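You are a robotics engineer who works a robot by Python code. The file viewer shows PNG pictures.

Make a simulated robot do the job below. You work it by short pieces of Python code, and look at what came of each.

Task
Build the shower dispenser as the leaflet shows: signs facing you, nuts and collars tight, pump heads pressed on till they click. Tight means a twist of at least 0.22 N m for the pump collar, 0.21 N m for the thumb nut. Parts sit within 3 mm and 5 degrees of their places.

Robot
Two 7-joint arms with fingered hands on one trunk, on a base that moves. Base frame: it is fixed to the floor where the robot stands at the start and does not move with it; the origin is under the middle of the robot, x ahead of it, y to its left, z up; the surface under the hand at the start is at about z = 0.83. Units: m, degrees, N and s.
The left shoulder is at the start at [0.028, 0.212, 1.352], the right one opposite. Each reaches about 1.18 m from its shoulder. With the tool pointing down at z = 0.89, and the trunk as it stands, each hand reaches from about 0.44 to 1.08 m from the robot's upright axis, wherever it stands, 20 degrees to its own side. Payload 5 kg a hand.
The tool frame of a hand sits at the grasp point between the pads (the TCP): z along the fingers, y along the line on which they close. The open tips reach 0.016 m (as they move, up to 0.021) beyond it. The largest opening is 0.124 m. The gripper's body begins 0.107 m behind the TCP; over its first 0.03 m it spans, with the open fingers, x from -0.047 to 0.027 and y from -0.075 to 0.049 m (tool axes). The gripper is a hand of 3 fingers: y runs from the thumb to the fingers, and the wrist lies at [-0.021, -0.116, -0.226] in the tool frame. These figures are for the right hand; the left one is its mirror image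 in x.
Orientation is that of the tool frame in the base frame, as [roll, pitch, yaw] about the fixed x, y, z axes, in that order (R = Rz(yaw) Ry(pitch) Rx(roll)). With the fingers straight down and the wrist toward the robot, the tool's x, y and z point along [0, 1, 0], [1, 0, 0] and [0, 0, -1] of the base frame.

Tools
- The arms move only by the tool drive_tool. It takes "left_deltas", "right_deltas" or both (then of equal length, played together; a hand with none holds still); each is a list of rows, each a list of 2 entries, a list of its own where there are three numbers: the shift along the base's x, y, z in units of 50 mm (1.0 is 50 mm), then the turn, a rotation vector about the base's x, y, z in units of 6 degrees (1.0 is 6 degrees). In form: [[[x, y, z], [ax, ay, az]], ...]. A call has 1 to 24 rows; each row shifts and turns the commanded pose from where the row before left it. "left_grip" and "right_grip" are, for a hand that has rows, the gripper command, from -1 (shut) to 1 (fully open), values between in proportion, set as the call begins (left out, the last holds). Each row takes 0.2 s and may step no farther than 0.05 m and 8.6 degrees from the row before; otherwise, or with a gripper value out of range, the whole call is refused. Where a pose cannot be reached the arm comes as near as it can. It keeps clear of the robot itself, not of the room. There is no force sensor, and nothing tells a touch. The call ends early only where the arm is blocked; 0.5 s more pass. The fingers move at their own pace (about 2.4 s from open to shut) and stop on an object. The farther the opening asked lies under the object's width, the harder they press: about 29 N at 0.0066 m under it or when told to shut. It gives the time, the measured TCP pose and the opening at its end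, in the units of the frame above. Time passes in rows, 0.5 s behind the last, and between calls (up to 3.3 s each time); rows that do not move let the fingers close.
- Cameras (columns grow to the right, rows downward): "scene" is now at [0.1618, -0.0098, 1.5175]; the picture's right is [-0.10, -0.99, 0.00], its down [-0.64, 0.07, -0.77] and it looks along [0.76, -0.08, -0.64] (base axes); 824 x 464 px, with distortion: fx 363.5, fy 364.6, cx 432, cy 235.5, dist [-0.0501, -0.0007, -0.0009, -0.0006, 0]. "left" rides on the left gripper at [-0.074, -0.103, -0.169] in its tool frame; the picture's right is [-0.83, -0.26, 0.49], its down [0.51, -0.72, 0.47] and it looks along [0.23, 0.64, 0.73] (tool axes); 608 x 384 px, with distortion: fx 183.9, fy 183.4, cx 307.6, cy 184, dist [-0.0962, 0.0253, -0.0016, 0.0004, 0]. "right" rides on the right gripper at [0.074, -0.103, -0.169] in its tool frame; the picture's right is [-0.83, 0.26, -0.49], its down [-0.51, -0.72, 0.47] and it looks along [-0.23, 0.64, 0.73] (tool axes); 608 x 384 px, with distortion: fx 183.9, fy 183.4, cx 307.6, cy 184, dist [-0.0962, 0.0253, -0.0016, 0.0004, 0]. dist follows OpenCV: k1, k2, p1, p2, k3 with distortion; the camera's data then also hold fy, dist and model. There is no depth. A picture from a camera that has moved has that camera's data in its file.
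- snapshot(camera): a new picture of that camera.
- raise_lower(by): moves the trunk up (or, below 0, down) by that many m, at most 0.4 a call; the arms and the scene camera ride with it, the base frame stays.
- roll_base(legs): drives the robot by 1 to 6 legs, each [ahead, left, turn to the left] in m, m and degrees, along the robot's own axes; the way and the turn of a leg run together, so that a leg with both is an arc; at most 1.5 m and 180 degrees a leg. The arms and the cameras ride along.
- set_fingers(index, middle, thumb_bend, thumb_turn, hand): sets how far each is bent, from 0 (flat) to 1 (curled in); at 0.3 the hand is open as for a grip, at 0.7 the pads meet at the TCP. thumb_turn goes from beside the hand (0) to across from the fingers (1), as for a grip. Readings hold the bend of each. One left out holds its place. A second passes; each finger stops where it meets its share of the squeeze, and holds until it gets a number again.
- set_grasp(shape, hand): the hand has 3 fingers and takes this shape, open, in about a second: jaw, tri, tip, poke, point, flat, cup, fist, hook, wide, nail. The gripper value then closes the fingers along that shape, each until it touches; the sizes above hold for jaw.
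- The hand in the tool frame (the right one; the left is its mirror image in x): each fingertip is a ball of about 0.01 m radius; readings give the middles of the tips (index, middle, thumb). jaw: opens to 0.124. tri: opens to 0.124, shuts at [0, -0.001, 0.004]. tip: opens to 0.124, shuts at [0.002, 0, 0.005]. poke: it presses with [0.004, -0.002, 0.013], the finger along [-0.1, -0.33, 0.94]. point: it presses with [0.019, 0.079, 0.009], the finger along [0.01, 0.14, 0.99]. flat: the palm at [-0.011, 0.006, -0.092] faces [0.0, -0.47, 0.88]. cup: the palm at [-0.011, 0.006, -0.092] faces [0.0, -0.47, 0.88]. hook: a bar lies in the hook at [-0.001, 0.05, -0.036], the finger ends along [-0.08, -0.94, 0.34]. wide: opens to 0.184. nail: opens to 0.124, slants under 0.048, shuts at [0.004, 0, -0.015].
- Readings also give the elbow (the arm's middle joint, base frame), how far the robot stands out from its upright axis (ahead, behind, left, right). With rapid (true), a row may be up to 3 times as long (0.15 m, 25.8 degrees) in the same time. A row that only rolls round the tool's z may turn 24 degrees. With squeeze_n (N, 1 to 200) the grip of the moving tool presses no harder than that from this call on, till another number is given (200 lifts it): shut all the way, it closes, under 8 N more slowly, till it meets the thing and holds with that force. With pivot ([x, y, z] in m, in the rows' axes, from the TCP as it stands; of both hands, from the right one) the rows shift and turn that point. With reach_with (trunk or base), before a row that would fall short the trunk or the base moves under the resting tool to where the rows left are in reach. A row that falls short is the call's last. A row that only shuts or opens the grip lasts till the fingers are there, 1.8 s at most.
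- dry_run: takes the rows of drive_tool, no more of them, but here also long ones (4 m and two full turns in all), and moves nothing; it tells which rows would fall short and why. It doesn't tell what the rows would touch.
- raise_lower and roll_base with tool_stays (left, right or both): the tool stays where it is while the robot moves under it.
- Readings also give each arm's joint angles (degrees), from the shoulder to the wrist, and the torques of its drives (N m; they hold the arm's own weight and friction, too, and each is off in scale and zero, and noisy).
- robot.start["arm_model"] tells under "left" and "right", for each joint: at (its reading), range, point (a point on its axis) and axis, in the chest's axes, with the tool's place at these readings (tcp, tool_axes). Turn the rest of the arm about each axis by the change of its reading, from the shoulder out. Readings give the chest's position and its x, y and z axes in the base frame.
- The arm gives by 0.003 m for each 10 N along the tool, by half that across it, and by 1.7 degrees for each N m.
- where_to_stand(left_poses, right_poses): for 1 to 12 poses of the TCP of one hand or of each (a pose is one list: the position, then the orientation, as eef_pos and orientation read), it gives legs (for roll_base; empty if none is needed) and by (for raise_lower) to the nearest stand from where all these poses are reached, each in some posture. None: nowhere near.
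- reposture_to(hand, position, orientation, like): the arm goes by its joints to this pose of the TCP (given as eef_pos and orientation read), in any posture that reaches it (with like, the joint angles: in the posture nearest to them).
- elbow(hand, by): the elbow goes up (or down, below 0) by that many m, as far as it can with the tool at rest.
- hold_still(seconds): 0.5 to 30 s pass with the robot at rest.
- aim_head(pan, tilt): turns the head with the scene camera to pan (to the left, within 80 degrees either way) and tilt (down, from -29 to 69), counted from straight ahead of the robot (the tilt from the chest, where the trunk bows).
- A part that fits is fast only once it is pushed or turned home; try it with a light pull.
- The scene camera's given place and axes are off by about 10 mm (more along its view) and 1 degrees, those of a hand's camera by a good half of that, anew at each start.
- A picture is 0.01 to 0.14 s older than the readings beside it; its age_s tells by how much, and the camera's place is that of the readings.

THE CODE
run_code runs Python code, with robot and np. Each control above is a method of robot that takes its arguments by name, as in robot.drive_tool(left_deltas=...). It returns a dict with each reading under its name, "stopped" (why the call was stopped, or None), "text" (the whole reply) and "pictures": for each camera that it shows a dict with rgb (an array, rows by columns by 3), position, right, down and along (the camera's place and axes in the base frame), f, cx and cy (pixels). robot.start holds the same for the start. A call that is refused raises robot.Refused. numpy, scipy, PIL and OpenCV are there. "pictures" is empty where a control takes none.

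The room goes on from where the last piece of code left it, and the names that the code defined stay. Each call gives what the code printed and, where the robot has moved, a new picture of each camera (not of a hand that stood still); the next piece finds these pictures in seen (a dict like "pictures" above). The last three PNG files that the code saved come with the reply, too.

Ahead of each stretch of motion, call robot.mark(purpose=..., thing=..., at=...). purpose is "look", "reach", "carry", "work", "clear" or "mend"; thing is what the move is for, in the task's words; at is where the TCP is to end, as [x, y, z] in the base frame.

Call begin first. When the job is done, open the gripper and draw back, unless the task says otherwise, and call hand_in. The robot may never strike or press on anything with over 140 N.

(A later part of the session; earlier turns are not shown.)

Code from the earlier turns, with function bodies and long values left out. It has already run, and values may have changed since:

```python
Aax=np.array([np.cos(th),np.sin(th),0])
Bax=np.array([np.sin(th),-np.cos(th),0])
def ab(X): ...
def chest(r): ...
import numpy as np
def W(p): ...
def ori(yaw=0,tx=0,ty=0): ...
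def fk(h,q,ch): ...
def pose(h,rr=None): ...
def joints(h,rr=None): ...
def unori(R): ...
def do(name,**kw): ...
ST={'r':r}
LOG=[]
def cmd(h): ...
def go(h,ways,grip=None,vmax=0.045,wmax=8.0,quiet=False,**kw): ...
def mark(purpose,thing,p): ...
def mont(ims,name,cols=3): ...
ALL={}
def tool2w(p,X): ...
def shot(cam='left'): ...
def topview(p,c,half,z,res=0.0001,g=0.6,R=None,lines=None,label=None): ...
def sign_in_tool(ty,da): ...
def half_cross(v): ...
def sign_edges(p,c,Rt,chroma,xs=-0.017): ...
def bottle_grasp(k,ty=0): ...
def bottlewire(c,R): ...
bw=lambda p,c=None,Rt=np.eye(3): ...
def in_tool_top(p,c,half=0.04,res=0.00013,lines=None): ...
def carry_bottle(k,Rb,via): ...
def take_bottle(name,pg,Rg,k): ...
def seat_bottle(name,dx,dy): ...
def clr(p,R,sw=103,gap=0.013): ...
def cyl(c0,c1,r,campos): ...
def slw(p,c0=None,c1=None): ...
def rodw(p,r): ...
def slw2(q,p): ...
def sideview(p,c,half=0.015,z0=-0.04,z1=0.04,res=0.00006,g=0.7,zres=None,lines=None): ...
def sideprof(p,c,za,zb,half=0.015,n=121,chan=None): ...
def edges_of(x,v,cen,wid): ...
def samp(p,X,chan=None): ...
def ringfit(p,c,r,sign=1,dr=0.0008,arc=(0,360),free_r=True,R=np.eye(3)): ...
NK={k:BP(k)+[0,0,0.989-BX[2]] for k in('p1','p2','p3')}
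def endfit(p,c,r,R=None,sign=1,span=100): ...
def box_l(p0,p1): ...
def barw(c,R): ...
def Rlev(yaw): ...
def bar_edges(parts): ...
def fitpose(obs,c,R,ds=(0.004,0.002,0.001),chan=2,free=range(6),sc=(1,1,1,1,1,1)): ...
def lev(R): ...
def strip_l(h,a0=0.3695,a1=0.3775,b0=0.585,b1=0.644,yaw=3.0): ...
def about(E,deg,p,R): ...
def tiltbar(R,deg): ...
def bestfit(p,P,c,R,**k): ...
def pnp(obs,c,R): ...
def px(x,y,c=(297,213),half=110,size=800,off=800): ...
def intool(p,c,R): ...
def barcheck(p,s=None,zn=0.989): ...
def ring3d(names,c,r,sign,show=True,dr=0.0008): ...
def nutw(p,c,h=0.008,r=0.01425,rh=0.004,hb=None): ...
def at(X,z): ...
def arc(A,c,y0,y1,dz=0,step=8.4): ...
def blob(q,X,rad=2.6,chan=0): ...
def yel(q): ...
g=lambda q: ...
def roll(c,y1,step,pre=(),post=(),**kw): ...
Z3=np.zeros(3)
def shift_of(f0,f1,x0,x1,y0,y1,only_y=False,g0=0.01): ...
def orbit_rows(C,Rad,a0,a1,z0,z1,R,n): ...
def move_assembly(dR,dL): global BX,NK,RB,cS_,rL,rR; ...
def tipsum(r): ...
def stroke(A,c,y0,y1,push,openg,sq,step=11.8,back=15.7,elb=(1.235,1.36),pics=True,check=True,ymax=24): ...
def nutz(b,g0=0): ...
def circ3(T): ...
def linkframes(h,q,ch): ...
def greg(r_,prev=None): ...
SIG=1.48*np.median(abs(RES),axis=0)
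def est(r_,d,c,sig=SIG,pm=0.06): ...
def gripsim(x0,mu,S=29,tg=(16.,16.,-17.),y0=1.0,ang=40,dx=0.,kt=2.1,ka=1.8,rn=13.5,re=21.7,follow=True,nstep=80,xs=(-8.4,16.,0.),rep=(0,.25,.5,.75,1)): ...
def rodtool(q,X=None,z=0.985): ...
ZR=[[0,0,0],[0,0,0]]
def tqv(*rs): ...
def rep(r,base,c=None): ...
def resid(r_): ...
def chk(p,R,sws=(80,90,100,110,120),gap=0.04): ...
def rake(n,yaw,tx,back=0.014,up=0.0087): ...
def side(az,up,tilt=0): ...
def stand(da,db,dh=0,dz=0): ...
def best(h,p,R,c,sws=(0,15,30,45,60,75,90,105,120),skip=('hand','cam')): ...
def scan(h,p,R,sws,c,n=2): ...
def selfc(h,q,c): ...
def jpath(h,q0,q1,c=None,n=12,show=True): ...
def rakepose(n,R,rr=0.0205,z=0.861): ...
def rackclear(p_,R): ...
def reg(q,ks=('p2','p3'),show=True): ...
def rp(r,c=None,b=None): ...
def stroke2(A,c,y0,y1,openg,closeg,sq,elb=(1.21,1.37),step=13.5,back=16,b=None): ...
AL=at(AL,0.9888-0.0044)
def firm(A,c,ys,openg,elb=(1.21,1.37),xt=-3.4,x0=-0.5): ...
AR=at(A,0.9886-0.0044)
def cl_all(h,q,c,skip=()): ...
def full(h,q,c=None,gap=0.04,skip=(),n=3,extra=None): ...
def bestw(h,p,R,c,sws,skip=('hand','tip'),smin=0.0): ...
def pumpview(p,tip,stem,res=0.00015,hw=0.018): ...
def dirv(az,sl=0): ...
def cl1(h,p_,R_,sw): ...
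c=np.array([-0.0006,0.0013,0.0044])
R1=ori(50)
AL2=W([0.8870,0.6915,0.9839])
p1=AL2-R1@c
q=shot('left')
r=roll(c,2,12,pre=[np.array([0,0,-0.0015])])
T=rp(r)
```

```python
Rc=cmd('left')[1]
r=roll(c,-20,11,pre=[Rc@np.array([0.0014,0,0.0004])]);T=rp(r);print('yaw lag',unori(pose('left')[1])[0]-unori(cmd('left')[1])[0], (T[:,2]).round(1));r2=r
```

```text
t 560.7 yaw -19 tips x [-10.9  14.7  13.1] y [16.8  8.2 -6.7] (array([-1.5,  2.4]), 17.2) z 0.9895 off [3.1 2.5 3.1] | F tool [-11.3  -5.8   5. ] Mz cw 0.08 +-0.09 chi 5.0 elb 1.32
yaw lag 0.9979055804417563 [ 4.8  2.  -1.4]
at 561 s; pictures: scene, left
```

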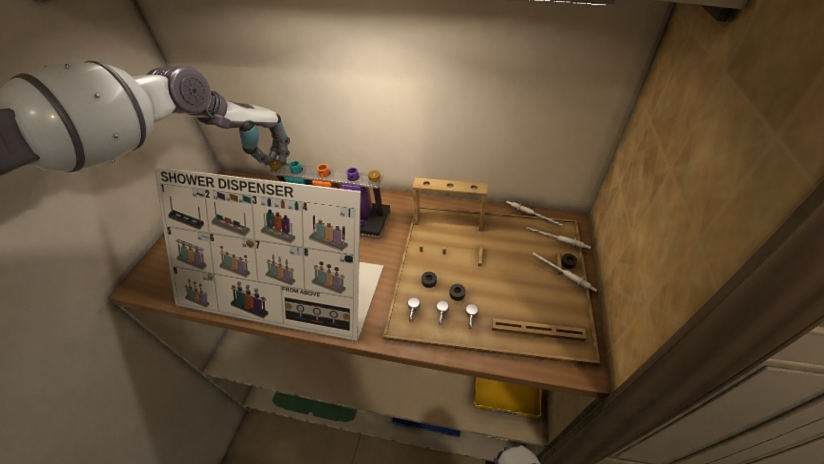

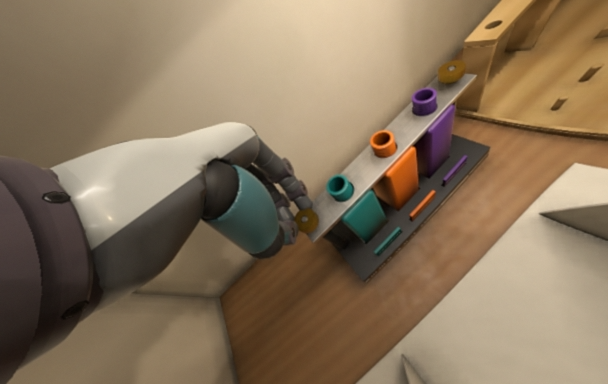

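```python
mark('mend','left thumb nut',p1)
r=do('drive_tool',left_deltas=[ZR],left_grip=-0.40);T=rp(r);r3=r
q=shot('left');d=reg(q,('p1','p2','p3'));rodtool(q,AL,0.985)
for n,r_ in LOG[-30:]:
    if 'left_fingertips' not in r_: continue
    T_=np.array(r_['left_fingertips'])*1000;p_,R_=pose('left',r_)
    A_=AR if ab(p_)[0]<0.75 else AL
    print(n[:5],r_['clock'],'yaw %.1f'%unori(R_)[0],ab(p_).round(4),'axis in tool',(R_.T@(A_-p_)*1000).round(1),T_.round(1).tolist(),est(r_,resid(r_),c))
```

```text
t 561.8 yaw -20 tips x [-7.9 15.3 -0.1] y [ 28.6  27.6 -30.6] (array([ 2.5, -0.1]), 30.6) z 0.9874 off [ 0.5 -0.4  1. ] | F tool [-2.2  1.4  1.2] Mz cw 0.16 +-0.09 chi 16.5 elb 1.32
   p1 [ 0.5 -1.3  0. ] 8.6 0.77
   p2 [ 1.3 -1.7  0. ] 8.7 0.87
   p3 [ 0.6 -2.   0. ] 8.6 0.95
L154 rod [0.8856 0.6896 0.985 ] 3.2 0.52 tool [-3.1  0.2  1.9]
drive 505.2 yaw 5.4 [0.8873 0.6895 0.9891] axis in tool [-0.8  2.   4.7] [[-8.6, 18.8, 4.9], [15.1, 14.1, 3.8], [-0.5, -19.3, 3.2]] F tool [-2.1  1.1  2. ] Mz cw -0.00 +-0.08 chi 45.9
drive 506.6 yaw -41.6 [0.888  0.6905 0.9881] axis in tool [-0.3  1.6  3.7] [[-8.6, 18.8, 4.9], [15.1, 14.1, 3.8], [-0.5, -19.3, 3.2]] F tool [-0.5  8.   2.4] Mz cw 0.26 +-0.08 chi 99.0
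drive 509.6 yaw 52.4 [0.8865 0.6888 0.9905] axis in tool [-2.   1.8  6.1] [[-7.4, 27.9, 5.1], [16.0, 28.3, 5.0], [0.3, -28.7, 4.1]] F tool [-1.4 -0.8  0.8] Mz cw -0.10 +-0.08 chi 38.8
drive 511.7 yaw 5.4 [0.8864 0.6891 0.9888] axis in tool [0.1 2.4 4.4] [[-9.7, 20.9, 6.0], [16.5, 15.4, 4.5], [0.3, -18.9, 3.4]] F tool [-1.   1.9  0.4] Mz cw 0.07 +-0.08 chi 69.0
drive 512.8 yaw -41.3 [0.8886 0.69   0.9894] axis in tool [-0.4  2.4  5. ] [[-7.8, 20.4, 6.4], [14.8, 14.6, 4.4], [-0.9, -19.4, 3.2]] F tool [-2.   7.8  3.2] Mz cw 0.24 +-0.08 chi 102.9
drive 515.9 yaw 52.5 [0.8863 0.6878 0.9901] axis in tool [-2.8  2.6  5.7] [[-8.1, 28.3, 5.6], [16.3, 27.9, 5.3], [0.5, -29.1, 3.0]] F tool [-2.1 -1.1  0.4] Mz cw -0.04 +-0.08 chi 58.2
elbow 518.3 yaw 52.4 [0.8861 0.689  0.9904] axis in tool [-1.6  2.   6. ] [[-8.1, 28.3, 5.6], [16.3, 27.9, 5.3], [0.5, -29.1, 3.0]] F tool [ 0.2 -1.2 -1.6] Mz cw 0.05 +-0.08 chi 4.1
drive 520.5 yaw 5.4 [0.8866 0.6897 0.9893] axis in tool [-0.1  1.8  4.9] [[-7.8, 22.1, 5.4], [15.7, 14.6, 4.0], [-0.4, -19.3, 3.1]] F tool [ 0.1 -2.  -1.9] Mz cw -0.01 +-0.08 chi 1.5
drive 521.8 yaw -41.5 [0.8895 0.6914 0.9901] axis in tool [-2.1  1.9  5.7] [[-8.3, 19.7, 5.2], [15.7, 14.6, 4.0], [-0.4, -19.3, 3.1]] F tool [-2.4  4.7  0.8] Mz cw 0.14 +-0.08 chi 15.6
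drive 525.1 yaw 52.4 [0.8868 0.688  0.9894] axis in tool [-2.9  2.1  5. ] [[-8.0, 28.0, 4.7], [15.9, 26.8, 5.1], [-0.7, -29.6, 3.2]] F tool [-0.5  0.2 -1.3] Mz cw -0.10 +-0.08 chi 3.2
drive 527.4 yaw 5.5 [0.8888 0.6894 0.9897] axis in tool [-2.3  1.9  5.3] [[-7.5, 20.7, 6.1], [15.4, 12.9, 3.6], [0.0, -19.0, 3.2]] F tool [-3.2 -1.4  0.5] Mz cw 0.06 +-0.08 chi 1.0
drive 528.8 yaw -41.6 [0.8896 0.6924 0.9908] axis in tool [-2.8  1.3  6.4] [[-7.5, 20.7, 6.1], [15.6, 12.3, 3.5], [1.3, -18.9, 3.0]] F tool [-6.8  5.1  1.5] Mz cw 0.19 +-0.09 chi 16.3
drive 532.0 yaw 52.4 [0.8855 0.6894 0.9909] axis in tool [-1.   2.2  6.5] [[-9.0, 28.1, 5.1], [16.2, 27.9, 5.3], [-0.6, -29.6, 4.2]] F tool [ 0.  -0.4 -1. ] Mz cw 0.02 +-0.08 chi 0.2
drive 534.3 yaw 5.8 [0.8882 0.6895 0.9892] axis in tool [-1.7  1.9  4.8] [[-8.5, 21.6, 6.0], [14.8, 12.2, 3.7], [-2.2, -19.2, 3.4]] F tool [-1.3  1.9 -0.8] Mz cw 0.13 +-0.08 chi 1.8
drive 535.7 yaw -41.1 [0.8876 0.6905 0.9894] axis in tool [-0.1  1.3  5. ] [[-6.9, 21.1, 5.7], [16.1, 14.0, 3.8], [-5.4, -19.3, 3.6]] F tool [-2.6  7.2 -0.4] Mz cw 0.42 +-0.09 chi 29.4
drive 539.1 yaw 58.6 [0.8863 0.6882 0.9917] axis in tool [-2.6  2.1  7.3] [[-8.6, 26.9, 4.5], [15.2, 26.9, 4.5], [0.1, -28.9, 3.1]] F tool [-0.5 -0.  -0.9] Mz cw -0.03 +-0.08 chi 7.7
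drive 541.5 yaw 6.0 [0.8892 0.6881 0.9888] axis in tool [-2.9  3.1  4.4] [[-7.9, 22.2, 6.1], [16.4, 9.1, 3.7], [-9.1, -18.7, 2.4]] F tool [-7.1  1.6 -1.1] Mz cw 0.08 +-0.09 chi 1.7
drive 543.0 yaw -18.3 [0.8894 0.694  0.9967] axis in tool [-3.5 -1.7 12.2] [[-8.2, 17.2, 4.4], [14.6, 9.3, 2.7], [10.8, -7.3, -0.6]] F tool [-12.2  -3.1   8.7] Mz cw 0.02 +-0.09 chi 11.2
drive 546.3 yaw 24.7 [0.6374 0.6867 1.0134] axis in tool [-2.3  1.7 29.2] [[-8.0, 29.2, 5.3], [16.0, 28.1, 5.5], [-0.3, -29.6, 4.4]] F tool [-0.4  0.6  0.9] Mz cw 0.08 +-0.08 chi 0.5
drive 547.2 yaw 24.7 [0.6362 0.6856 0.9909] axis in tool [-1.7  3.2  6.7] [[-7.9, 26.7, 4.7], [15.5, 27.3, 4.4], [0.0, -27.6, 4.1]] F tool [ 0.7 -0.6 -0.8] Mz cw 0.09 +-0.08 chi 2.4
drive 549.6 yaw -19.2 [0.6381 0.6859 0.9893] axis in tool [-0.8  3.9  5.1] [[-9.6, 20.5, 5.8], [16.5, 14.0, 3.2], [-3.7, -18.1, 3.0]] F tool [ 0.1  3.9 -0.9] Mz cw 0.15 +-0.09 chi 4.2
drive 550.5 yaw -45.1 [0.6399 0.6869 0.9895] axis in tool [-1.1  4.5  5.3] [[-9.9, 21.2, 4.8], [15.6, 14.8, 3.6], [-0.2, -17.6, 3.0]] F tool [ 1.6  4.6 -0.4] Mz cw 0.44 +-0.09 chi 7.3
hold_ 551.0 yaw -45.0 [0.6398 0.6868 0.9896] axis in tool [-1.   4.4  5.4] [[-9.9, 21.2, 4.8], [15.6, 14.8, 3.6], [-0.2, -17.6, 3.0]] F tool [-0.3  4.4 -1.8] Mz cw 0.52 +-0.09 chi 5.5
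drive 552.4 yaw -45.5 [0.6388 0.688  0.9914] axis in tool [-1.1  2.8  7.2] [[-7.5, 27.9, 5.7], [16.0, 27.5, 5.1], [-0.8, -30.1, 3.3]] F tool [-1.7  1.4  0.7] Mz cw 0.02 +-0.09 chi 9.2
drive 556.1 yaw 50.5 [0.8875 0.6883 1.0162] axis in tool [-3.   1.3 31.8] [[-7.4, 28.6, 4.9], [16.0, 27.5, 5.1], [-0.8, -30.1, 3.3]] F tool [-0.1 -0.1 -0.2] Mz cw -0.05 +-0.08 chi 0.3
drive 557.0 yaw 50.4 [0.8869 0.6881 0.9889] axis in tool [-2.8  2.   4.5] [[-7.4, 28.6, 4.9], [16.0, 27.5, 5.1], [-0.8, -30.1, 3.3]] F tool [-0.3  0.1 -0.7] Mz cw -0.03 +-0.08 chi 0.6
drive 558.1 yaw 38.7 [0.8859 0.6893 0.9907] axis in tool [-0.8  2.2  6.3] [[-9.0, 19.8, 6.1], [14.7, 13.7, 4.1], [0.4, -19.8, 3.3]] F tool [-0.7 -0.4 -0.1] Mz cw -0.03 +-0.08 chi 0.5
drive 559.5 yaw 2.8 [0.8865 0.6903 0.9891] axis in tool [0.1 1.3 4.7] [[-8.7, 17.2, 5.9], [15.8, 14.0, 4.3], [-6.5, -19.0, 2.9]] F tool [1.7 0.4 1.9] Mz cw 0.25 +-0.09 chi 3.0
drive 560.7 yaw -19.0 [0.8919 0.6941 0.9895] axis in tool [-5.8 -0.8  5.1] [[-10.9, 16.8, 4.8], [14.7, 8.2, 2.0], [13.1, -6.7, -1.4]] F tool [-11.2  -5.8   5.1] Mz cw 0.11 +-0.09 chi 4.8
drive 561.8 yaw -19.5 [0.8893 0.6913 0.9874] axis in tool [-2.4  1.1  3. ] [[-7.9, 28.6, 5.3], [15.3, 27.6, 5.2], [-0.1, -30.6, 2.5]] F tool [-2.2  1.4  1.2] Mz cw 0.16 +-0.09 chi 16.5
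at 562 s; pictures: scene, left
```

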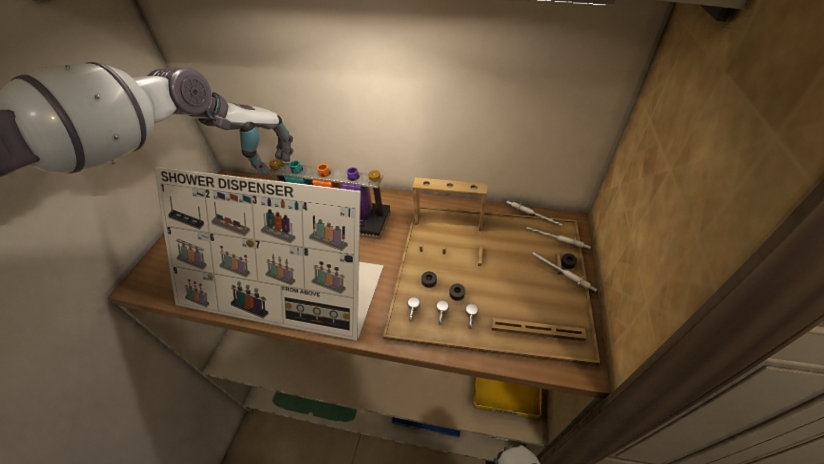

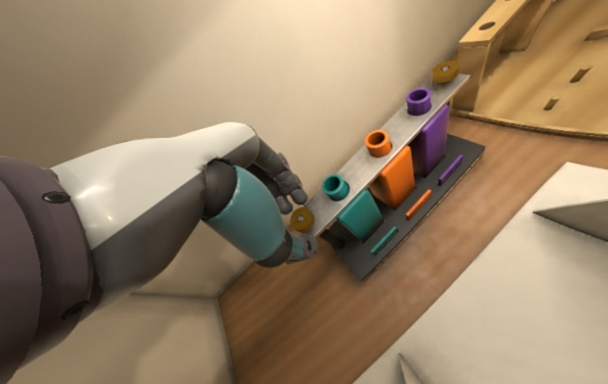

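```python
c=np.array([0.002,0.0013,0.0044]);AL3=W([0.8858,0.6893,0.9809])
R1=ori(30,-3.5,0);p1=AL3-R1@c;print(ab(p1))
pc,Rc=cmd('left')
ways=[]
for y,t in zip(np.linspace(-20,30,8)[1:],np.linspace(0,-3.5,8)[1:]):
    R_=ori(y,t,0);f_=(y+20)/50;ways.append((at(AL3,0.9820-0.0011*f_)-R_@c,R_,1))
r=go('left',ways);T=rp(r)
q=shot('left');d=reg(q,('p1','p2','p3'));rodtool(q,AL3,0.985)
Tw=tool2w(q,np.array(r['left_fingertips']));print('ball z',Tw[:,2].round(4))
```

```text
[0.8833 0.6889 0.9852]
t 563.6 stop None | left tcp [0.8825 0.689  0.9868] ori [30.7 -3.7  0.1] gap 0.0384 sw 101 q [ 100.2   60.1 -103.7   89.2   47.7  -56.    74.9] tq [37.2, -0.62, 20.33, 0.48, -1.03, -0.12, 0.45] (0.068, 'leaflet', 'wrist')
   err mm [-0.7  0.   1.6] deg [-0.22  0.01  0.7 ]
t 563.6 yaw 31 tips x [-9.1 15.3  0. ] y [ 28.2  27.6 -29.5] (array([2.4, 0.5]), 30.0) z 0.9868 off [-0.7  0.   1.6] | F tool [ 0.4 -0.9 -1.1] Mz cw -0.11 +-0.08 chi 3.3 elb 1.33
   p1 [1.4 0.3 0. ] 9.2 1.28
   p2 [ 2.1 -0.2  0. ] 9.1 1.03
   p3 [ 1.6 -0.4  0. ] 9.0 0.84
L155 rod [0.8844 0.69   0.985 ] 1.7 0.79 tool [-0.3  1.9  0.9]
ball z [0.9822 0.9824 0.9815]
at 564 s; pictures: scene, left
```

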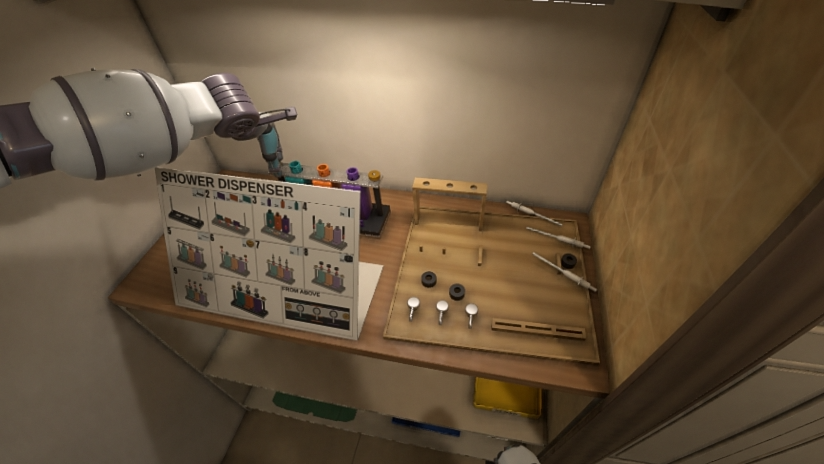

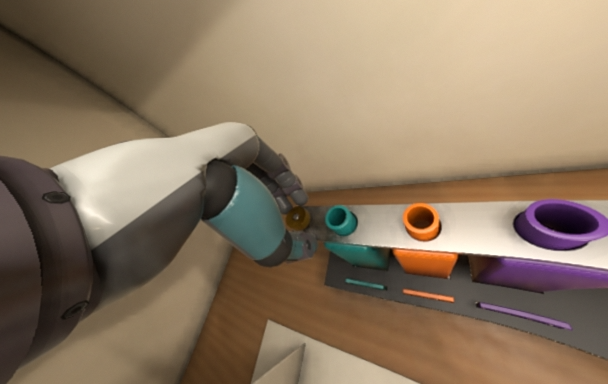

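```python
ims=[]
for n in ('L152','L153','L154','L155'):
    q=ALL[n];ims.append(topview(q,W([0.8867,0.6908,0.985]),(0.02,0.02),0.985,res=0.00008,R=np.stack([Aax,-Bax,[0,0,1]],1)))
    c1,r1_,s1=ringfit(q,W([0.8867,0.6908,0.985]),0.0032,sign=-1,dr=0.0012,free_r=False)
    print(n,ab(c1).round(4),round(s1,2),(q['pose'][1].T@(c1-q['pose'][0])*1000).round(1))
mont(ims,'/tmp/m.png',2)
```

```text
L152 [0.8881 0.6918 0.985 ] 0.66 [-3.2  1.6 30.6]
L153 [0.8862 0.6933 0.985 ] 0.6 [-3.8  1.6  4.2]
L154 [0.8855 0.6894 0.985 ] 0.58 [-3.2  0.1  1.9]
L155 [0.8858 0.6912 0.985 ] 0.71 [0.4 3.6 1. ]
at 564 s; pictures: m.png
```

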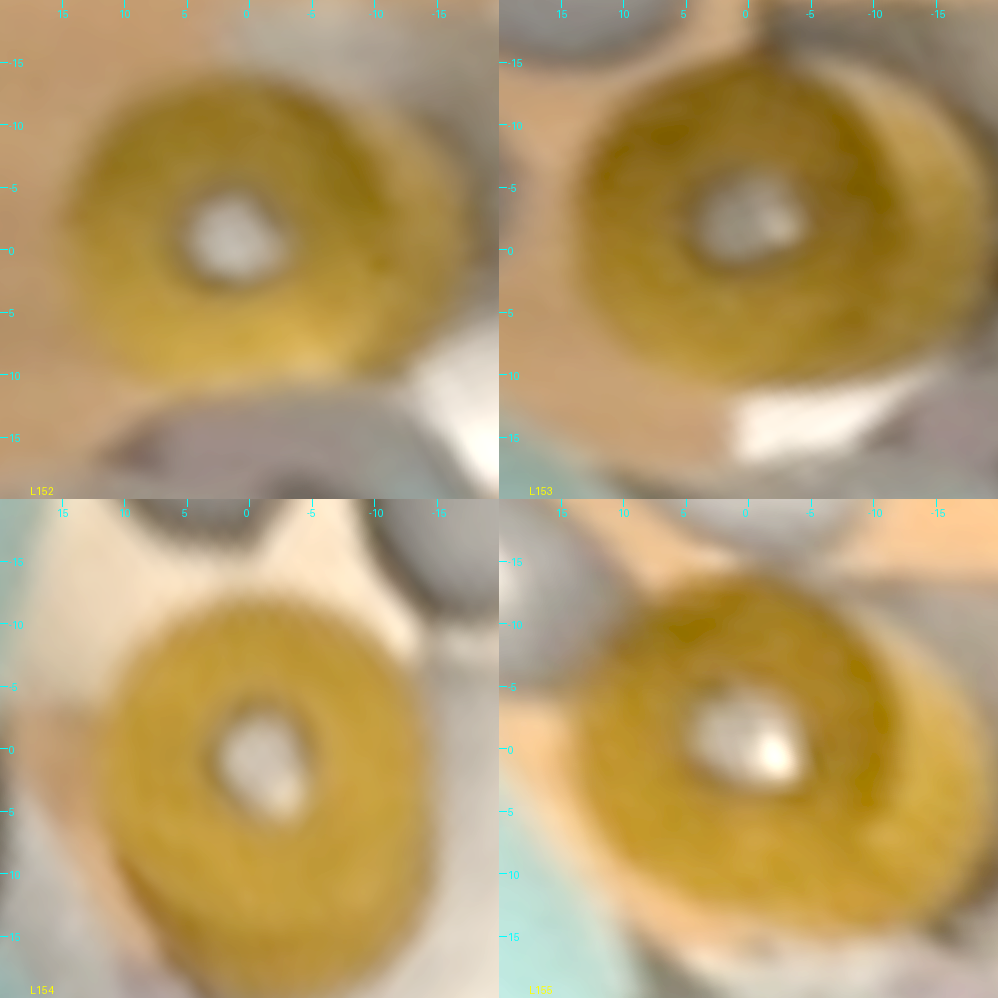

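```python
mark('work','left thumb nut',p1)
Rc=cmd('left')[1];d=Rc@np.array([0.001,0.0005,0]);d[2]=0
r=roll(c,14,8,pre=[d,Z3],left_grip=-0.85,squeeze_n=200);T=rp(r);print('yaw lag',unori(pose('left')[1])[0]-unori(cmd('left')[1])[0], (T[:,2]).round(1));r1=r
c=np.array([0.001,0.0013,0.0044])
```

```text
t 564.9 yaw 15 tips x [-10.8  16.2  -1.8] y [ 20.   19.  -16.9] (array([2.1, 3.6]), 20.9) z 0.9855 off [-0.9 -0.5  0.3] | F tool [ 1.1 -1.3 -1.2] Mz cw -0.08 +-0.08 chi 1.2 elb 1.33
yaw lag 0.7062914635059165 [4.3 4.2 2.2]
at 565 s; pictures: scene, left
```

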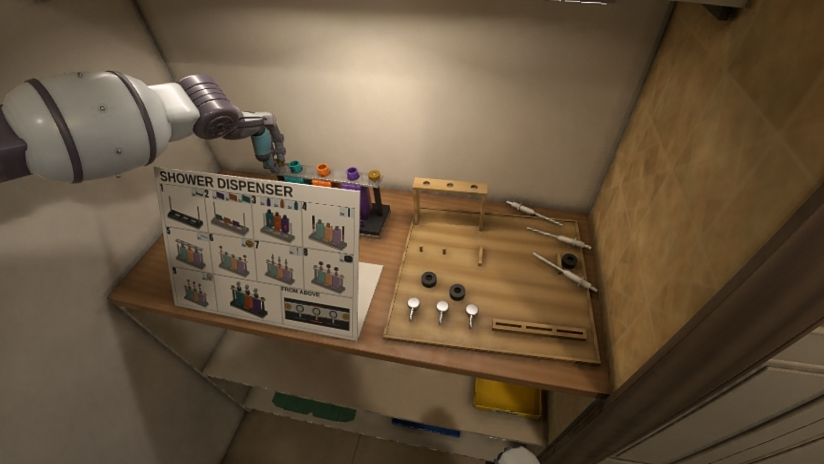

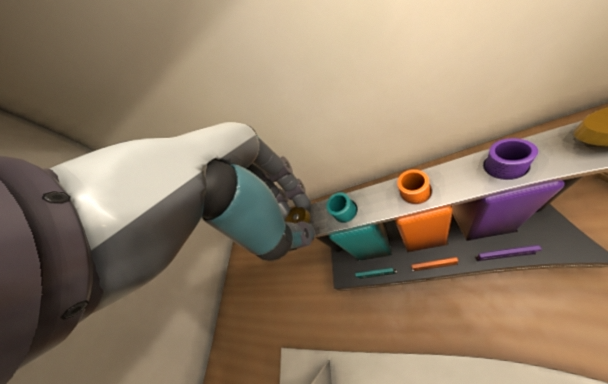

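```python
Rc=cmd('left')[1];d=Rc@np.array([0.0012,0.0015,0]);d[2]=0
r=roll(c,-12,6.6,pre=[d]);T=rp(r);print('yaw lag',unori(pose('left')[1])[0]-unori(cmd('left')[1])[0], (T[:,2]).round(1));r2=r
```

```text
t 566.6 yaw -11 tips x [-9.2 16.2 -4.4] y [ 17.2  19.  -16.8] (array([4.7, 1.8]), 20.7) z 0.9859 off [-3.4 -1.5  0.7] | F tool [5.9 1.9 0.2] Mz cw -0.30 +-0.09 chi 10.1 elb 1.33
yaw lag 0.6132839581280862 [4.2 4.2 1.6]
at 567 s; pictures: scene, left
```

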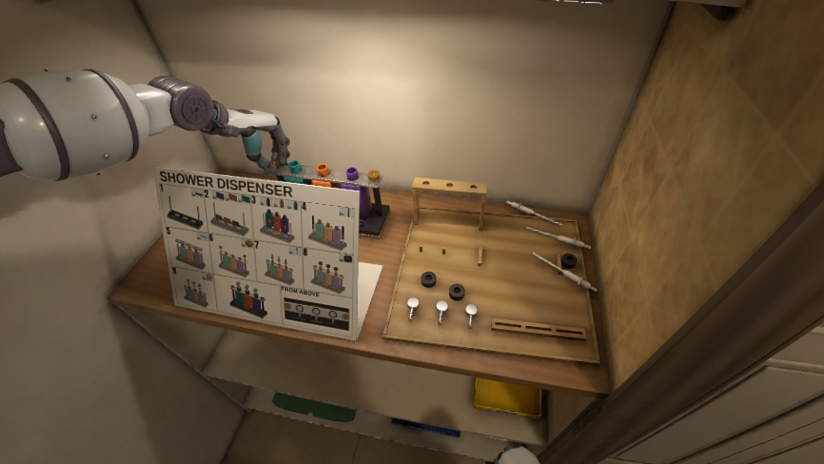

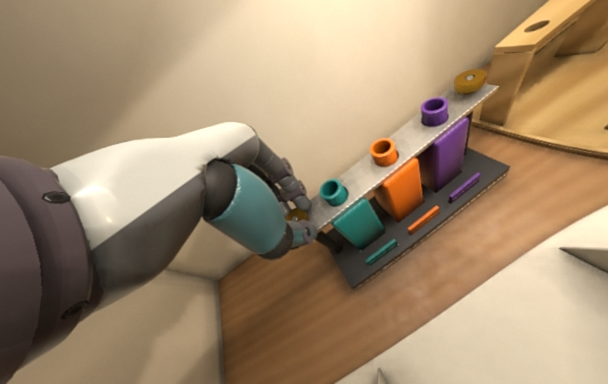

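```python
for r_ in (r1,r2):
    p_,R_=pose('left',r_);T_=np.array(r_['left_fingertips'])*1000;cc=circ3(T_)[0];print(ab(p_+R_@np.r_[cc/1000,0.004]).round(4),r_['left_bend'],r_['left_joint torques'])
for n,r_ in LOG[-9:]: print(r_['clock'],r_['left_bend'],r_['left_joint torques'])
mark('mend','left thumb nut',p1)
c=np.array([-0.0016,0.0013,0.0044]);AL4=W([0.8862,0.6912,0.9816])
pc,Rc=cmd('left');r=do('drive_tool',left_deltas=[ZR],left_grip=-0.40);rp(r);ro=r;print(est(r2,tqv(r2)-tqv(ro),[0.0047,0.0018,0.004]))
ways=[]
for y in np.linspace(-12,28,6)[1:]:
    R_=ori(y,-2.5,0);ways.append((AL4-R_@c,R_,1))
r=go('left',ways,wmax=8.5);T=rp(r)
q=shot('left');d=reg(q,('p1','p2','p3'));print('axis in tool',(q['pose'][1].T@(AL4-q['pose'][0])*1000).round(1))
Tw=tool2w(q,np.array(r['left_fingertips']));print('ball z',Tw[:,2].round(4))
```

```text
[0.8867 0.6908 0.9817] [0.64, 0.65, 0.63, 1.0] [35.07, 0.14, 21.33, -0.24, -0.71, 0.15, 0.4]
[0.8876 0.6903 0.982 ] [0.66, 0.64, 0.64, 1.0] [36.86, 2.53, 20.97, -4.12, -1.71, 1.08, 0.41]
556.1 [0.58, 0.58, 0.57, 1.0] [37.74, -2.51, 20.53, -0.31, -1.25, -0.28, 0.42]
557.0 [0.58, 0.58, 0.57, 1.0] [38.7, -1.66, 20.29, -0.29, -1.26, -0.21, 0.42]
558.1 [0.63, 0.68, 0.63, 1.0] [36.95, -1.63, 20.72, 0.75, -1.01, 0.09, 0.43]
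559.5 [0.64, 0.68, 0.64, 0.99] [34.08, -0.03, 20.29, -1.22, -0.76, 0.41, 0.08]
560.7 [0.65, 0.71, 0.66, 1.0] [29.23, -0.64, 15.51, 5.08, 1.71, -1.84, 0.61]
561.8 [0.57, 0.58, 0.57, 1.0] [35.83, 0.44, 20.65, -0.17, 0.38, 0.64, 0.34]
563.6 [0.58, 0.58, 0.57, 1.0] [37.2, -0.62, 20.33, 0.48, -1.03, -0.12, 0.45]
564.9 [0.64, 0.65, 0.63, 1.0] [35.07, 0.14, 21.33, -0.24, -0.71, 0.15, 0.4]
566.6 [0.66, 0.64, 0.64, 1.0] [36.86, 2.53, 20.97, -4.12, -1.71, 1.08, 0.41]
t 568.0 yaw -11 tips x [-9.  15.2  0.6] y [ 28.7  28.2 -30. ] (array([2.5, 0.4]), 30.5) z 0.9848 off [-2.2 -1.  -0.4] | F tool [-1.2  0.1  0. ] Mz cw 0.02 +-0.09 chi 0.7 elb 1.33
F tool [7.  1.8 0.1] Mz cw -0.32 +-0.09 chi 14.6
t 569.4 stop None | left tcp [0.8852 0.6876 0.9872] ori [28.6 -2.6  0.3] gap 0.0379 sw 103 q [ 103.9   60.2 -107.9   88.7   51.   -53.2   72.6] tq [36.26, -3.23, 21.1, 0.02, -1.06, -0.02, 0.21] (0.071, 'leaflet', 'wrist')
   err mm [-1.7 -1.5  1.3] deg [-0.23 -0.22  0.6 ]
t 569.4 yaw 29 tips x [-8.2 15.2  0.6] y [ 28.3  28.2 -30. ] (array([3.4, 0.2]), 30.4) z 0.9872 off [-1.7 -1.5  1.3] | F tool [ 0.5 -0.9 -1.1] Mz cw 0.16 +-0.08 chi 2.3 elb 1.34
   p1 [1.2 0.3 0. ] 9.2 1.26
   p2 [ 1.9 -0.4  0. ] 9.0 1.02
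   p3 [ 1.3 -0.6  0. ] 9.0 0.85
axis in tool [-1.6  2.7  4.7]
ball z [0.9825 0.9819 0.9808]
at 569 s; pictures: scene, left
```

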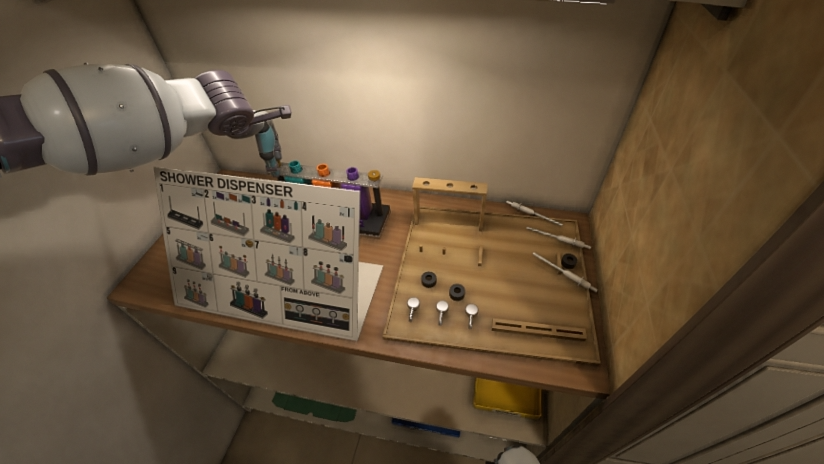

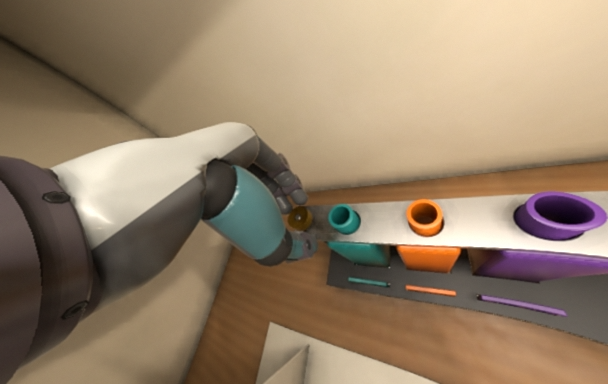

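```python
for i in range(4):
    s_=robot.snapshot(camera='scene');print(s_.get('clock'),s_.get('left_joint torques'),s_.get('left_fingertips'))
print(s_.keys())
pts,axs,t,R=fk('left',joints('left'),chest(ST['r']));X=t+R@c
print(np.array([np.r_[R.T@np.cross(axs[j],X-pts[j]),R.T@axs[j]] for j in range(7)]).round(3),SIG)
```

```text
None None None
None None None
None None None
None None None
dict_keys(['stopped', 'text', 'taken', 'pictures'])
[[-0.161  0.368 -0.763 -0.905 -0.424 -0.014]
 [ 0.816  0.094  0.    -0.005  0.042 -0.999]
 [-0.306  0.236 -0.535 -0.575 -0.818 -0.032]
 [-0.449 -0.416  0.026  0.256 -0.216  0.942]
 [-0.088 -0.168  0.077  0.764 -0.552 -0.334]
 [-0.242  0.056 -0.053 -0.299 -0.762  0.574]
 [-0.045  0.018 -0.014  0.    -0.602 -0.799]] [0.732  0.6641 0.5793 0.4453 0.1514 0.1102 0.0632]
at 569 s; pictures: none, as the robot has not moved
```

```python
mark('work','left thumb nut',p1)
r=roll(c,-4,8,pre=[Z3],left_grip=-0.85,squeeze_n=200);T=rp(r);print('yaw lag',unori(pose('left')[1])[0]-unori(cmd('left')[1])[0], (T[:,2]).round(1),r['left_joint torques']);r1=r
```

```text
t 571.6 yaw -3 tips x [-8.1 16.6 -4.9] y [ 22.7  15.  -16.9] (array([-0.6,  3.4]), 20.7) z 0.9865 off [ 0.4 -1.7  0.6] | F tool [-0.5  2.   1.1] Mz cw 0.17 +-0.09 chi 3.0 elb 1.34
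yaw lag 0.7136228577811421 [4.5 2.6 3.5] [35.13, -4.79, 21.44, -0.9, -0.4, 1.11, 0.27]
at 572 s; pictures: scene, left
```

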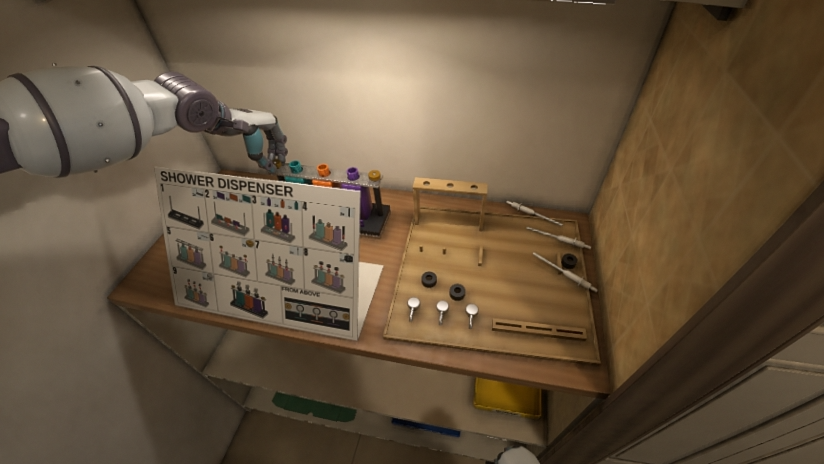

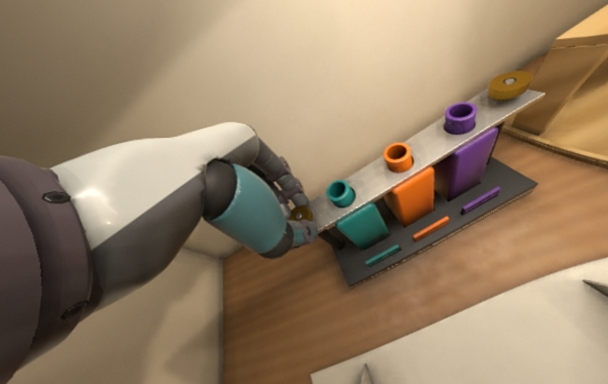

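```python
r=roll(c,-20,8);T=rp(r);print('yaw lag',unori(pose('left')[1])[0]-unori(cmd('left')[1])[0], (T[:,2]).round(1),r['left_joint torques']);r2=r
```

```text
t 572.5 yaw -19 tips x [-8.6 15.6 -4.7] y [ 22.4  15.8 -18.3] (array([-1. ,  2.6]), 21.2) z 0.9873 off [-1.8 -2.4  1.4] | F tool [-1.   3.8 -1.5] Mz cw 0.43 +-0.09 chi 9.0 elb 1.33
yaw lag 0.9043660920657466 [4.9 2.5 2.9] [38.73, -3.94, 22.63, -0.95, 0.21, 1.6, 0.15]
at 573 s; pictures: scene, left
```

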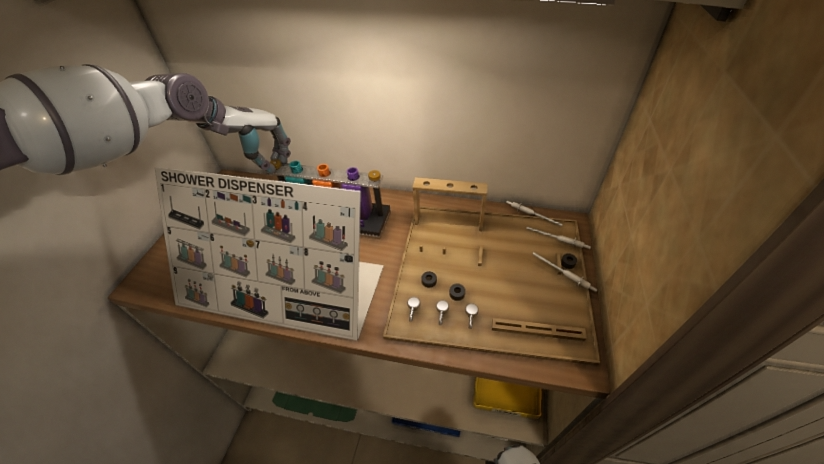

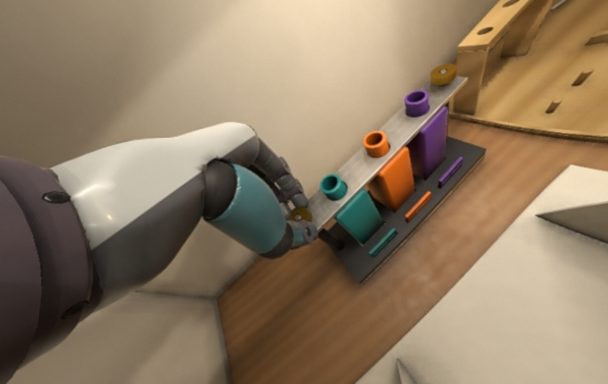

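```python
r=roll(c,-34,7);T=rp(r);print('yaw lag',unori(pose('left')[1])[0]-unori(cmd('left')[1])[0], (T[:,2]).round(1),r['left_joint torques']);r3=r
```

```text
t 573.5 yaw -34 tips x [-10.4  15.5  -2.3] y [ 15.2  19.6 -14.6] (array([4.9, 3.4]), 19.4) z 0.9862 off [-5.6 -3.3  0.3] | F tool [ 9.   7.  -0.3] Mz cw 0.31 +-0.09 chi 22.0 elb 1.31
yaw lag 0.40541580364298113 [3.8 3.7 2.1] [42.08, 5.42, 23.11, -5.91, -0.76, 2.83, -0.15]
at 574 s; pictures: scene, left
```

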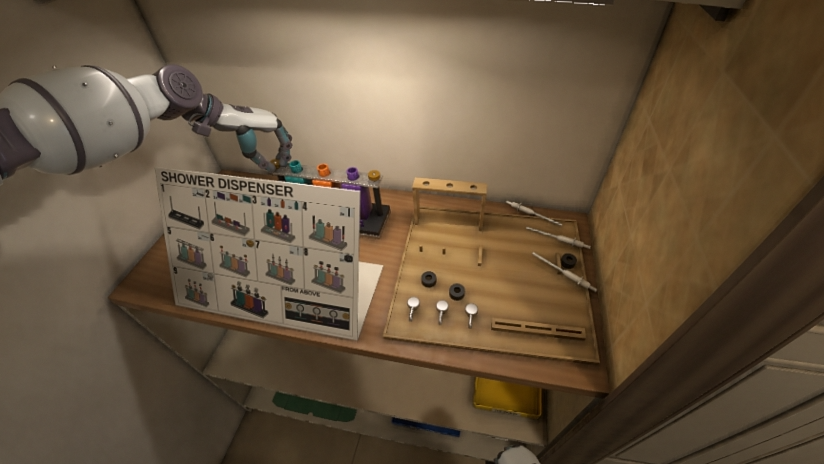

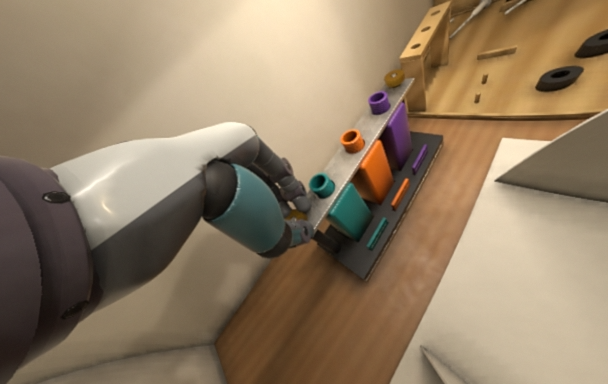

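```python
mark('clear','left thumb nut',p1)
r=do('drive_tool',left_deltas=[ZR],left_grip=-0.36);rp(r);ro2=r
print('last',est(r3,tqv(r3)-tqv(ro2),[0.0049,0.0034,0.004]))
o=[r_ for n,r_ in LOG if abs(r_['clock']-561.8)<0.06][0]
print('peak',est(r2,resid(r2)-(resid(o)+resid(ro)+resid(ro2))/3,[-0.001,0.0026,0.004]))
print('peak',est(r2,resid(r2)-resid(o),[-0.001,0.0026,0.004]))
q=shot('left');d=reg(q,('p1','p2','p3'));rodtool(q,AL4,0.985)
```

```text
t 575.2 yaw -34 tips x [-8.  16.3  0.5] y [ 28.9  30.  -31.7] (array([ 5.5, -0.1]), 32.0) z 0.9880 off [-1.1 -0.5  2.1] | F tool [-2.1  4.2  1.3] Mz cw 0.07 +-0.09 chi 16.6 elb 1.31
last F tool [11.   2.4 -1.7] Mz cw 0.23 +-0.09 chi 4.3
peak F tool [ 1.2  2.1 -2.4] Mz cw 0.34 +-0.09 chi 0.7
peak F tool [ 1.1  2.3 -2.8] Mz cw 0.28 +-0.09 chi 1.8
   p1 [ 0.2 -0.3  0. ] 8.5 0.63
   p2 [ 0.5 -0.8  0. ] 8.3 0.79
   p3 [-0.6 -0.4  0. ] 8.5 0.9
L157 rod [0.8842 0.6915 0.985 ] 3.4 0.55 tool [-0.2  2.2  1.2]
at 575 s; pictures: scene, left
```

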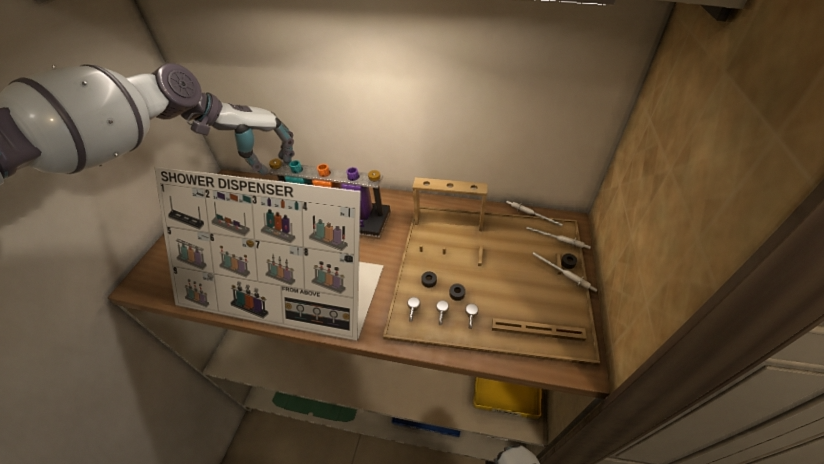

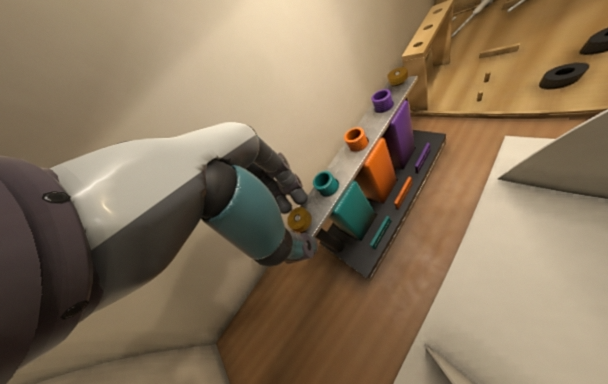

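```python
ch=chest(ST['r'])
print(np.round(side(-90,-1,-35),2),np.round(ori(0,0,55),2))
for nk in ('p1','p3'):
  for sw in (75,95,110):
    print(nk,'sw',sw,'  columns: TCP height over neck 120,90,60,20 mm')
    for ty in (30,40,50,60,70,80):
        print('  ty',ty,'|'.join(' y%d:'%yw+' '.join('%3d'%cl1('left',NK[nk]+[0,0,h/1000],ori(yw,0,ty),sw) for h in (120,90,60,20)) for yw in (-30,-15,0,15,30,45)))
```

```text
[[ 0.48  0.55 -0.68]
 [ 0.32 -0.83 -0.45]
 [-0.82  0.   -0.57]] [[ 0.48  0.55 -0.68]
 [ 0.32 -0.83 -0.45]
 [-0.82  0.   -0.57]]
p1 sw 75   columns: TCP height over neck 120,90,60,20 mm
  ty 30  y-30:  3  33  41  27| y-15:  6  36  54  29| y0: 16  44  70  42| y15: 21  47  76  52| y30: 32  54  69  39| y45: 38  59  65  34
  ty 40  y-30: 28  36  36   7| y-15: 29  52  40   7| y0: 37  66  54  26| y15: 49  78  61  32| y30: 49  72  47  17| y45: 48  67  39   8
  ty 50  y-30: 32  32  17   3| y-15: 51  40  17   1| y0: 58  56  34   3| y15: 61  62  39   1| y30: 64  47  22   0| y45: 64  40  12   2
  ty 60  y-30: 29  16   3   2| y-15: 37  13   0   0| y0: 53  32   4   1| y15: 59  29   4   1| y30: 47  21   4   1| y45: 42  12   8   4
  ty 70  y-30: 11   0   2   1| y-15:  8   0   0   0| y0: 27   3   0   0| y15: 17   2   1   0| y30: 19   3   0   0| y45: 13   3   1   0
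  ty 80  y-30:  2   1   1   2| y-15:  1   0   0   1| y0:  2   0   0   0| y15:  3   0   0   0| y30:  4   0   0   0| y45:  2   1 -99   0
p1 sw 95   columns: TCP height over neck 120,90,60,20 mm
  ty 30  y-30:  3  20  39  41| y-15:  5  35  54  54| y0: 16  45  72  67| y15: 19  45  73  51| y30: 32  54  69  40| y45: 38  62  65  34
  ty 40  y-30: 12  30  36  34| y-15: 28  52  52  34| y0: 35  63  72  43| y15: 47  75  61  29| y30: 49  72  47  17| y45: 48  67  39   8
  ty 50  y-30: 28  32  32  12| y-15: 51  51  41   8| y0: 58  72  48  12| y15: 61  62  40   2| y30: 64  47  22   0| y45: 64  40  12   2
  ty 60  y-30: 29  29  16   7| y-15: 50  37  11   1| y0: 69  44  18   2| y15: 55  25   3   1| y30: 48  21   4   1| y45: 42  12   8   4
  ty 70  y-30: 29  15   2   0| y-15: 30   4   1   0| y0:-99  17   1   0| y15:-99 -99   2   1| y30: 19 -99 -99   0| y45:-99 -99 -99 -99
  ty 80  y-30:  8   1   3   1| y-15:  1   0   2   1| y0: 12   1   0   0| y15:  4   5   2   0| y30:  1   1   0   0| y45:  2   1   0   0
p1 sw 110   columns: TCP height over neck 120,90,60,20 mm
  ty 30  y-30: -6   5  20  42| y-15:  4  30  47  54| y0: 15  43  71  72| y15: 18  43  71  48| y30: 34  57  69  40| y45: 38  66  65  34
  ty 40  y-30: -2  14  36  36| y-15: 22  41  52  52| y0: 31  61  72  43| y15: 46  73  61  24| y30: 49  72  47  17| y45: 48  67  39   8
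  ty 50  y-30:  9  32  32  30| y-15: 39  51  51  28| y0: 58 -99  48  20| y15: 61  62  37   3| y30: 64  47  22   1| y45: 64  40  12   2
  ty 60  y-30: 29  29  29   3| y-15: 50  50  30   2| y0: 72  50  26   0| y15: 60  34   5   0| y30:-99 -99 -99   1| y45:-99 -99 -99 -99
  ty 70  y-30: 29  29  10   0| y-15: 49  22   1   0| y0: 50  24   3   0| y15: 16   2   0   0| y30: 19   1   1   1| y45:-99 -99   1   0
  ty 80  y-30: 23   3   2   1| y-15: 14   0   0   0| y0: 15   0   1   0| y15:  0   0   1   0| y30:  2   2   0   0| y45:  2   1   0   0
p3 sw 75   columns: TCP height over neck 120,90,60,20 mm
  ty 30  y-30:  3  33  38  32| y-15:  3  33  51  34| y0: 10  38  67  48| y15: 26  53  74  55| y30: 33  56  71  41| y45: 37  58  66  36
  ty 40  y-30: 27  33  33  15| y-15: 28  49  46  12| y0: 31  60  60  28| y15: 48  77  63  29| y30: 48  73  49  20| y45: 48  68  40   8
  ty 50  y-30: 29  29  29   2| y-15: 48  46  23   4| y0: 58  61  37   1| y15: 60  61  31   1| y30: 62  49  23   0| y45: 62  41  14   4
  ty 60  y-30:-99 -99 -99 -99| y-15: 46  20   1   1| y0: 59  36  10   5| y15: 54  24   4   0| y30: 49  22   3   0| y45: 42  13   5   3
  ty 70  y-30:-99 -99 -99 -99| y-15: 17   5   5   1| y0: 34  11   6   1| y15: 19   3   1   0| y30: 20   1   1   0| y45: 13   6   1   0
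  ty 80  y-30:-99 -99 -99 -99| y-15:  1   2   2 -99| y0:  9   3   1   1| y15:  3   0   0   1| y30:  1   2   1   0| y45:  3   1   0   0
p3 sw 95   columns: TCP height over neck 120,90,60,20 mm
  ty 30  y-30:  3  22  38  38| y-15:  3  33  51  51| y0:  9  37  66  66| y15: 25  53  74  55| y30: 31  53  71  41| y45: 36  57  66  36
  ty 40  y-30: 13  31  33  33| y-15: 28  49  49  34| y0: 29  59  68  39| y15: 48  76  63  27| y30: 48  73  49  20| y45: 48  68  40   8
  ty 50  y-30: 27  29  29  12| y-15: 48  48  41   7| y0: 58  68  49  13| y15: 60  59  30   1| y30: 62  49  23   1| y45: 62  41  14   4
  ty 60  y-30:-99 -99 -99 -99| y-15: 47  39  16   3| y0: 68  48  21   3| y15: 56  27   4   2| y30: 49  22   3   1| y45: 42  13   5   1
  ty 70  y-30:-99 -99 -99 -99| y-15: 35   8   3   1| y0: 46  20   6   0| y15:-99   4   1   0| y30: 20 -99   0   0| y45: 13 -99 -99   0
  ty 80  y-30:-99 -99 -99 -99| y-15:  3   2   1 -99| y0: 17   5   0   3| y15:  2   0   1   1| y30:  1   0   2   2| y45:  3   1   0   0
p3 sw 110   columns: TCP height over neck 120,90,60,20 mm
  ty 30  y-30: -4   9  26  38| y-15:  3  30  51  51| y0:  5  35  65  64| y15: 27  53  74  55| y30: 30  52  71  41| y45: 36  59  66  36
  ty 40  y-30:  3  20  33  33| y-15: 25  47  49  49| y0: 29  59  68  42| y15: 46  71  62  24| y30: 48  73  49  20| y45: 48  68  40   9
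  ty 50  y-30: 17  29  29  19| y-15: 44  48  48  21| y0: 58  69  52  21| y15: 60  60 -99   3| y30: 62  49  23   2| y45: 62  41  14   4
  ty 60  y-30:-99 -99 -99 -99| y-15: 47  47  25   2| y0: 69  52  29   3| y15: 61  33   7   3| y30:-99  22   6   0| y45: 42 -99 -99 -99
  ty 70  y-30:-99 -99 -99 -99| y-15: 46  19   1   1| y0: 51  28   4   3| y15: 34   9   2   3| y30: 20   5   1   1| y45: 13   6   1   0
  ty 80  y-30:-99 -99 -99 -99| y-15: 11   1   1 -99| y0: 25   3   3   5| y15: 10   3   1   0| y30:  3   0   0   1| y45:  3   1   0   1
at 575 s; pictures: none, as the robot has not moved
```

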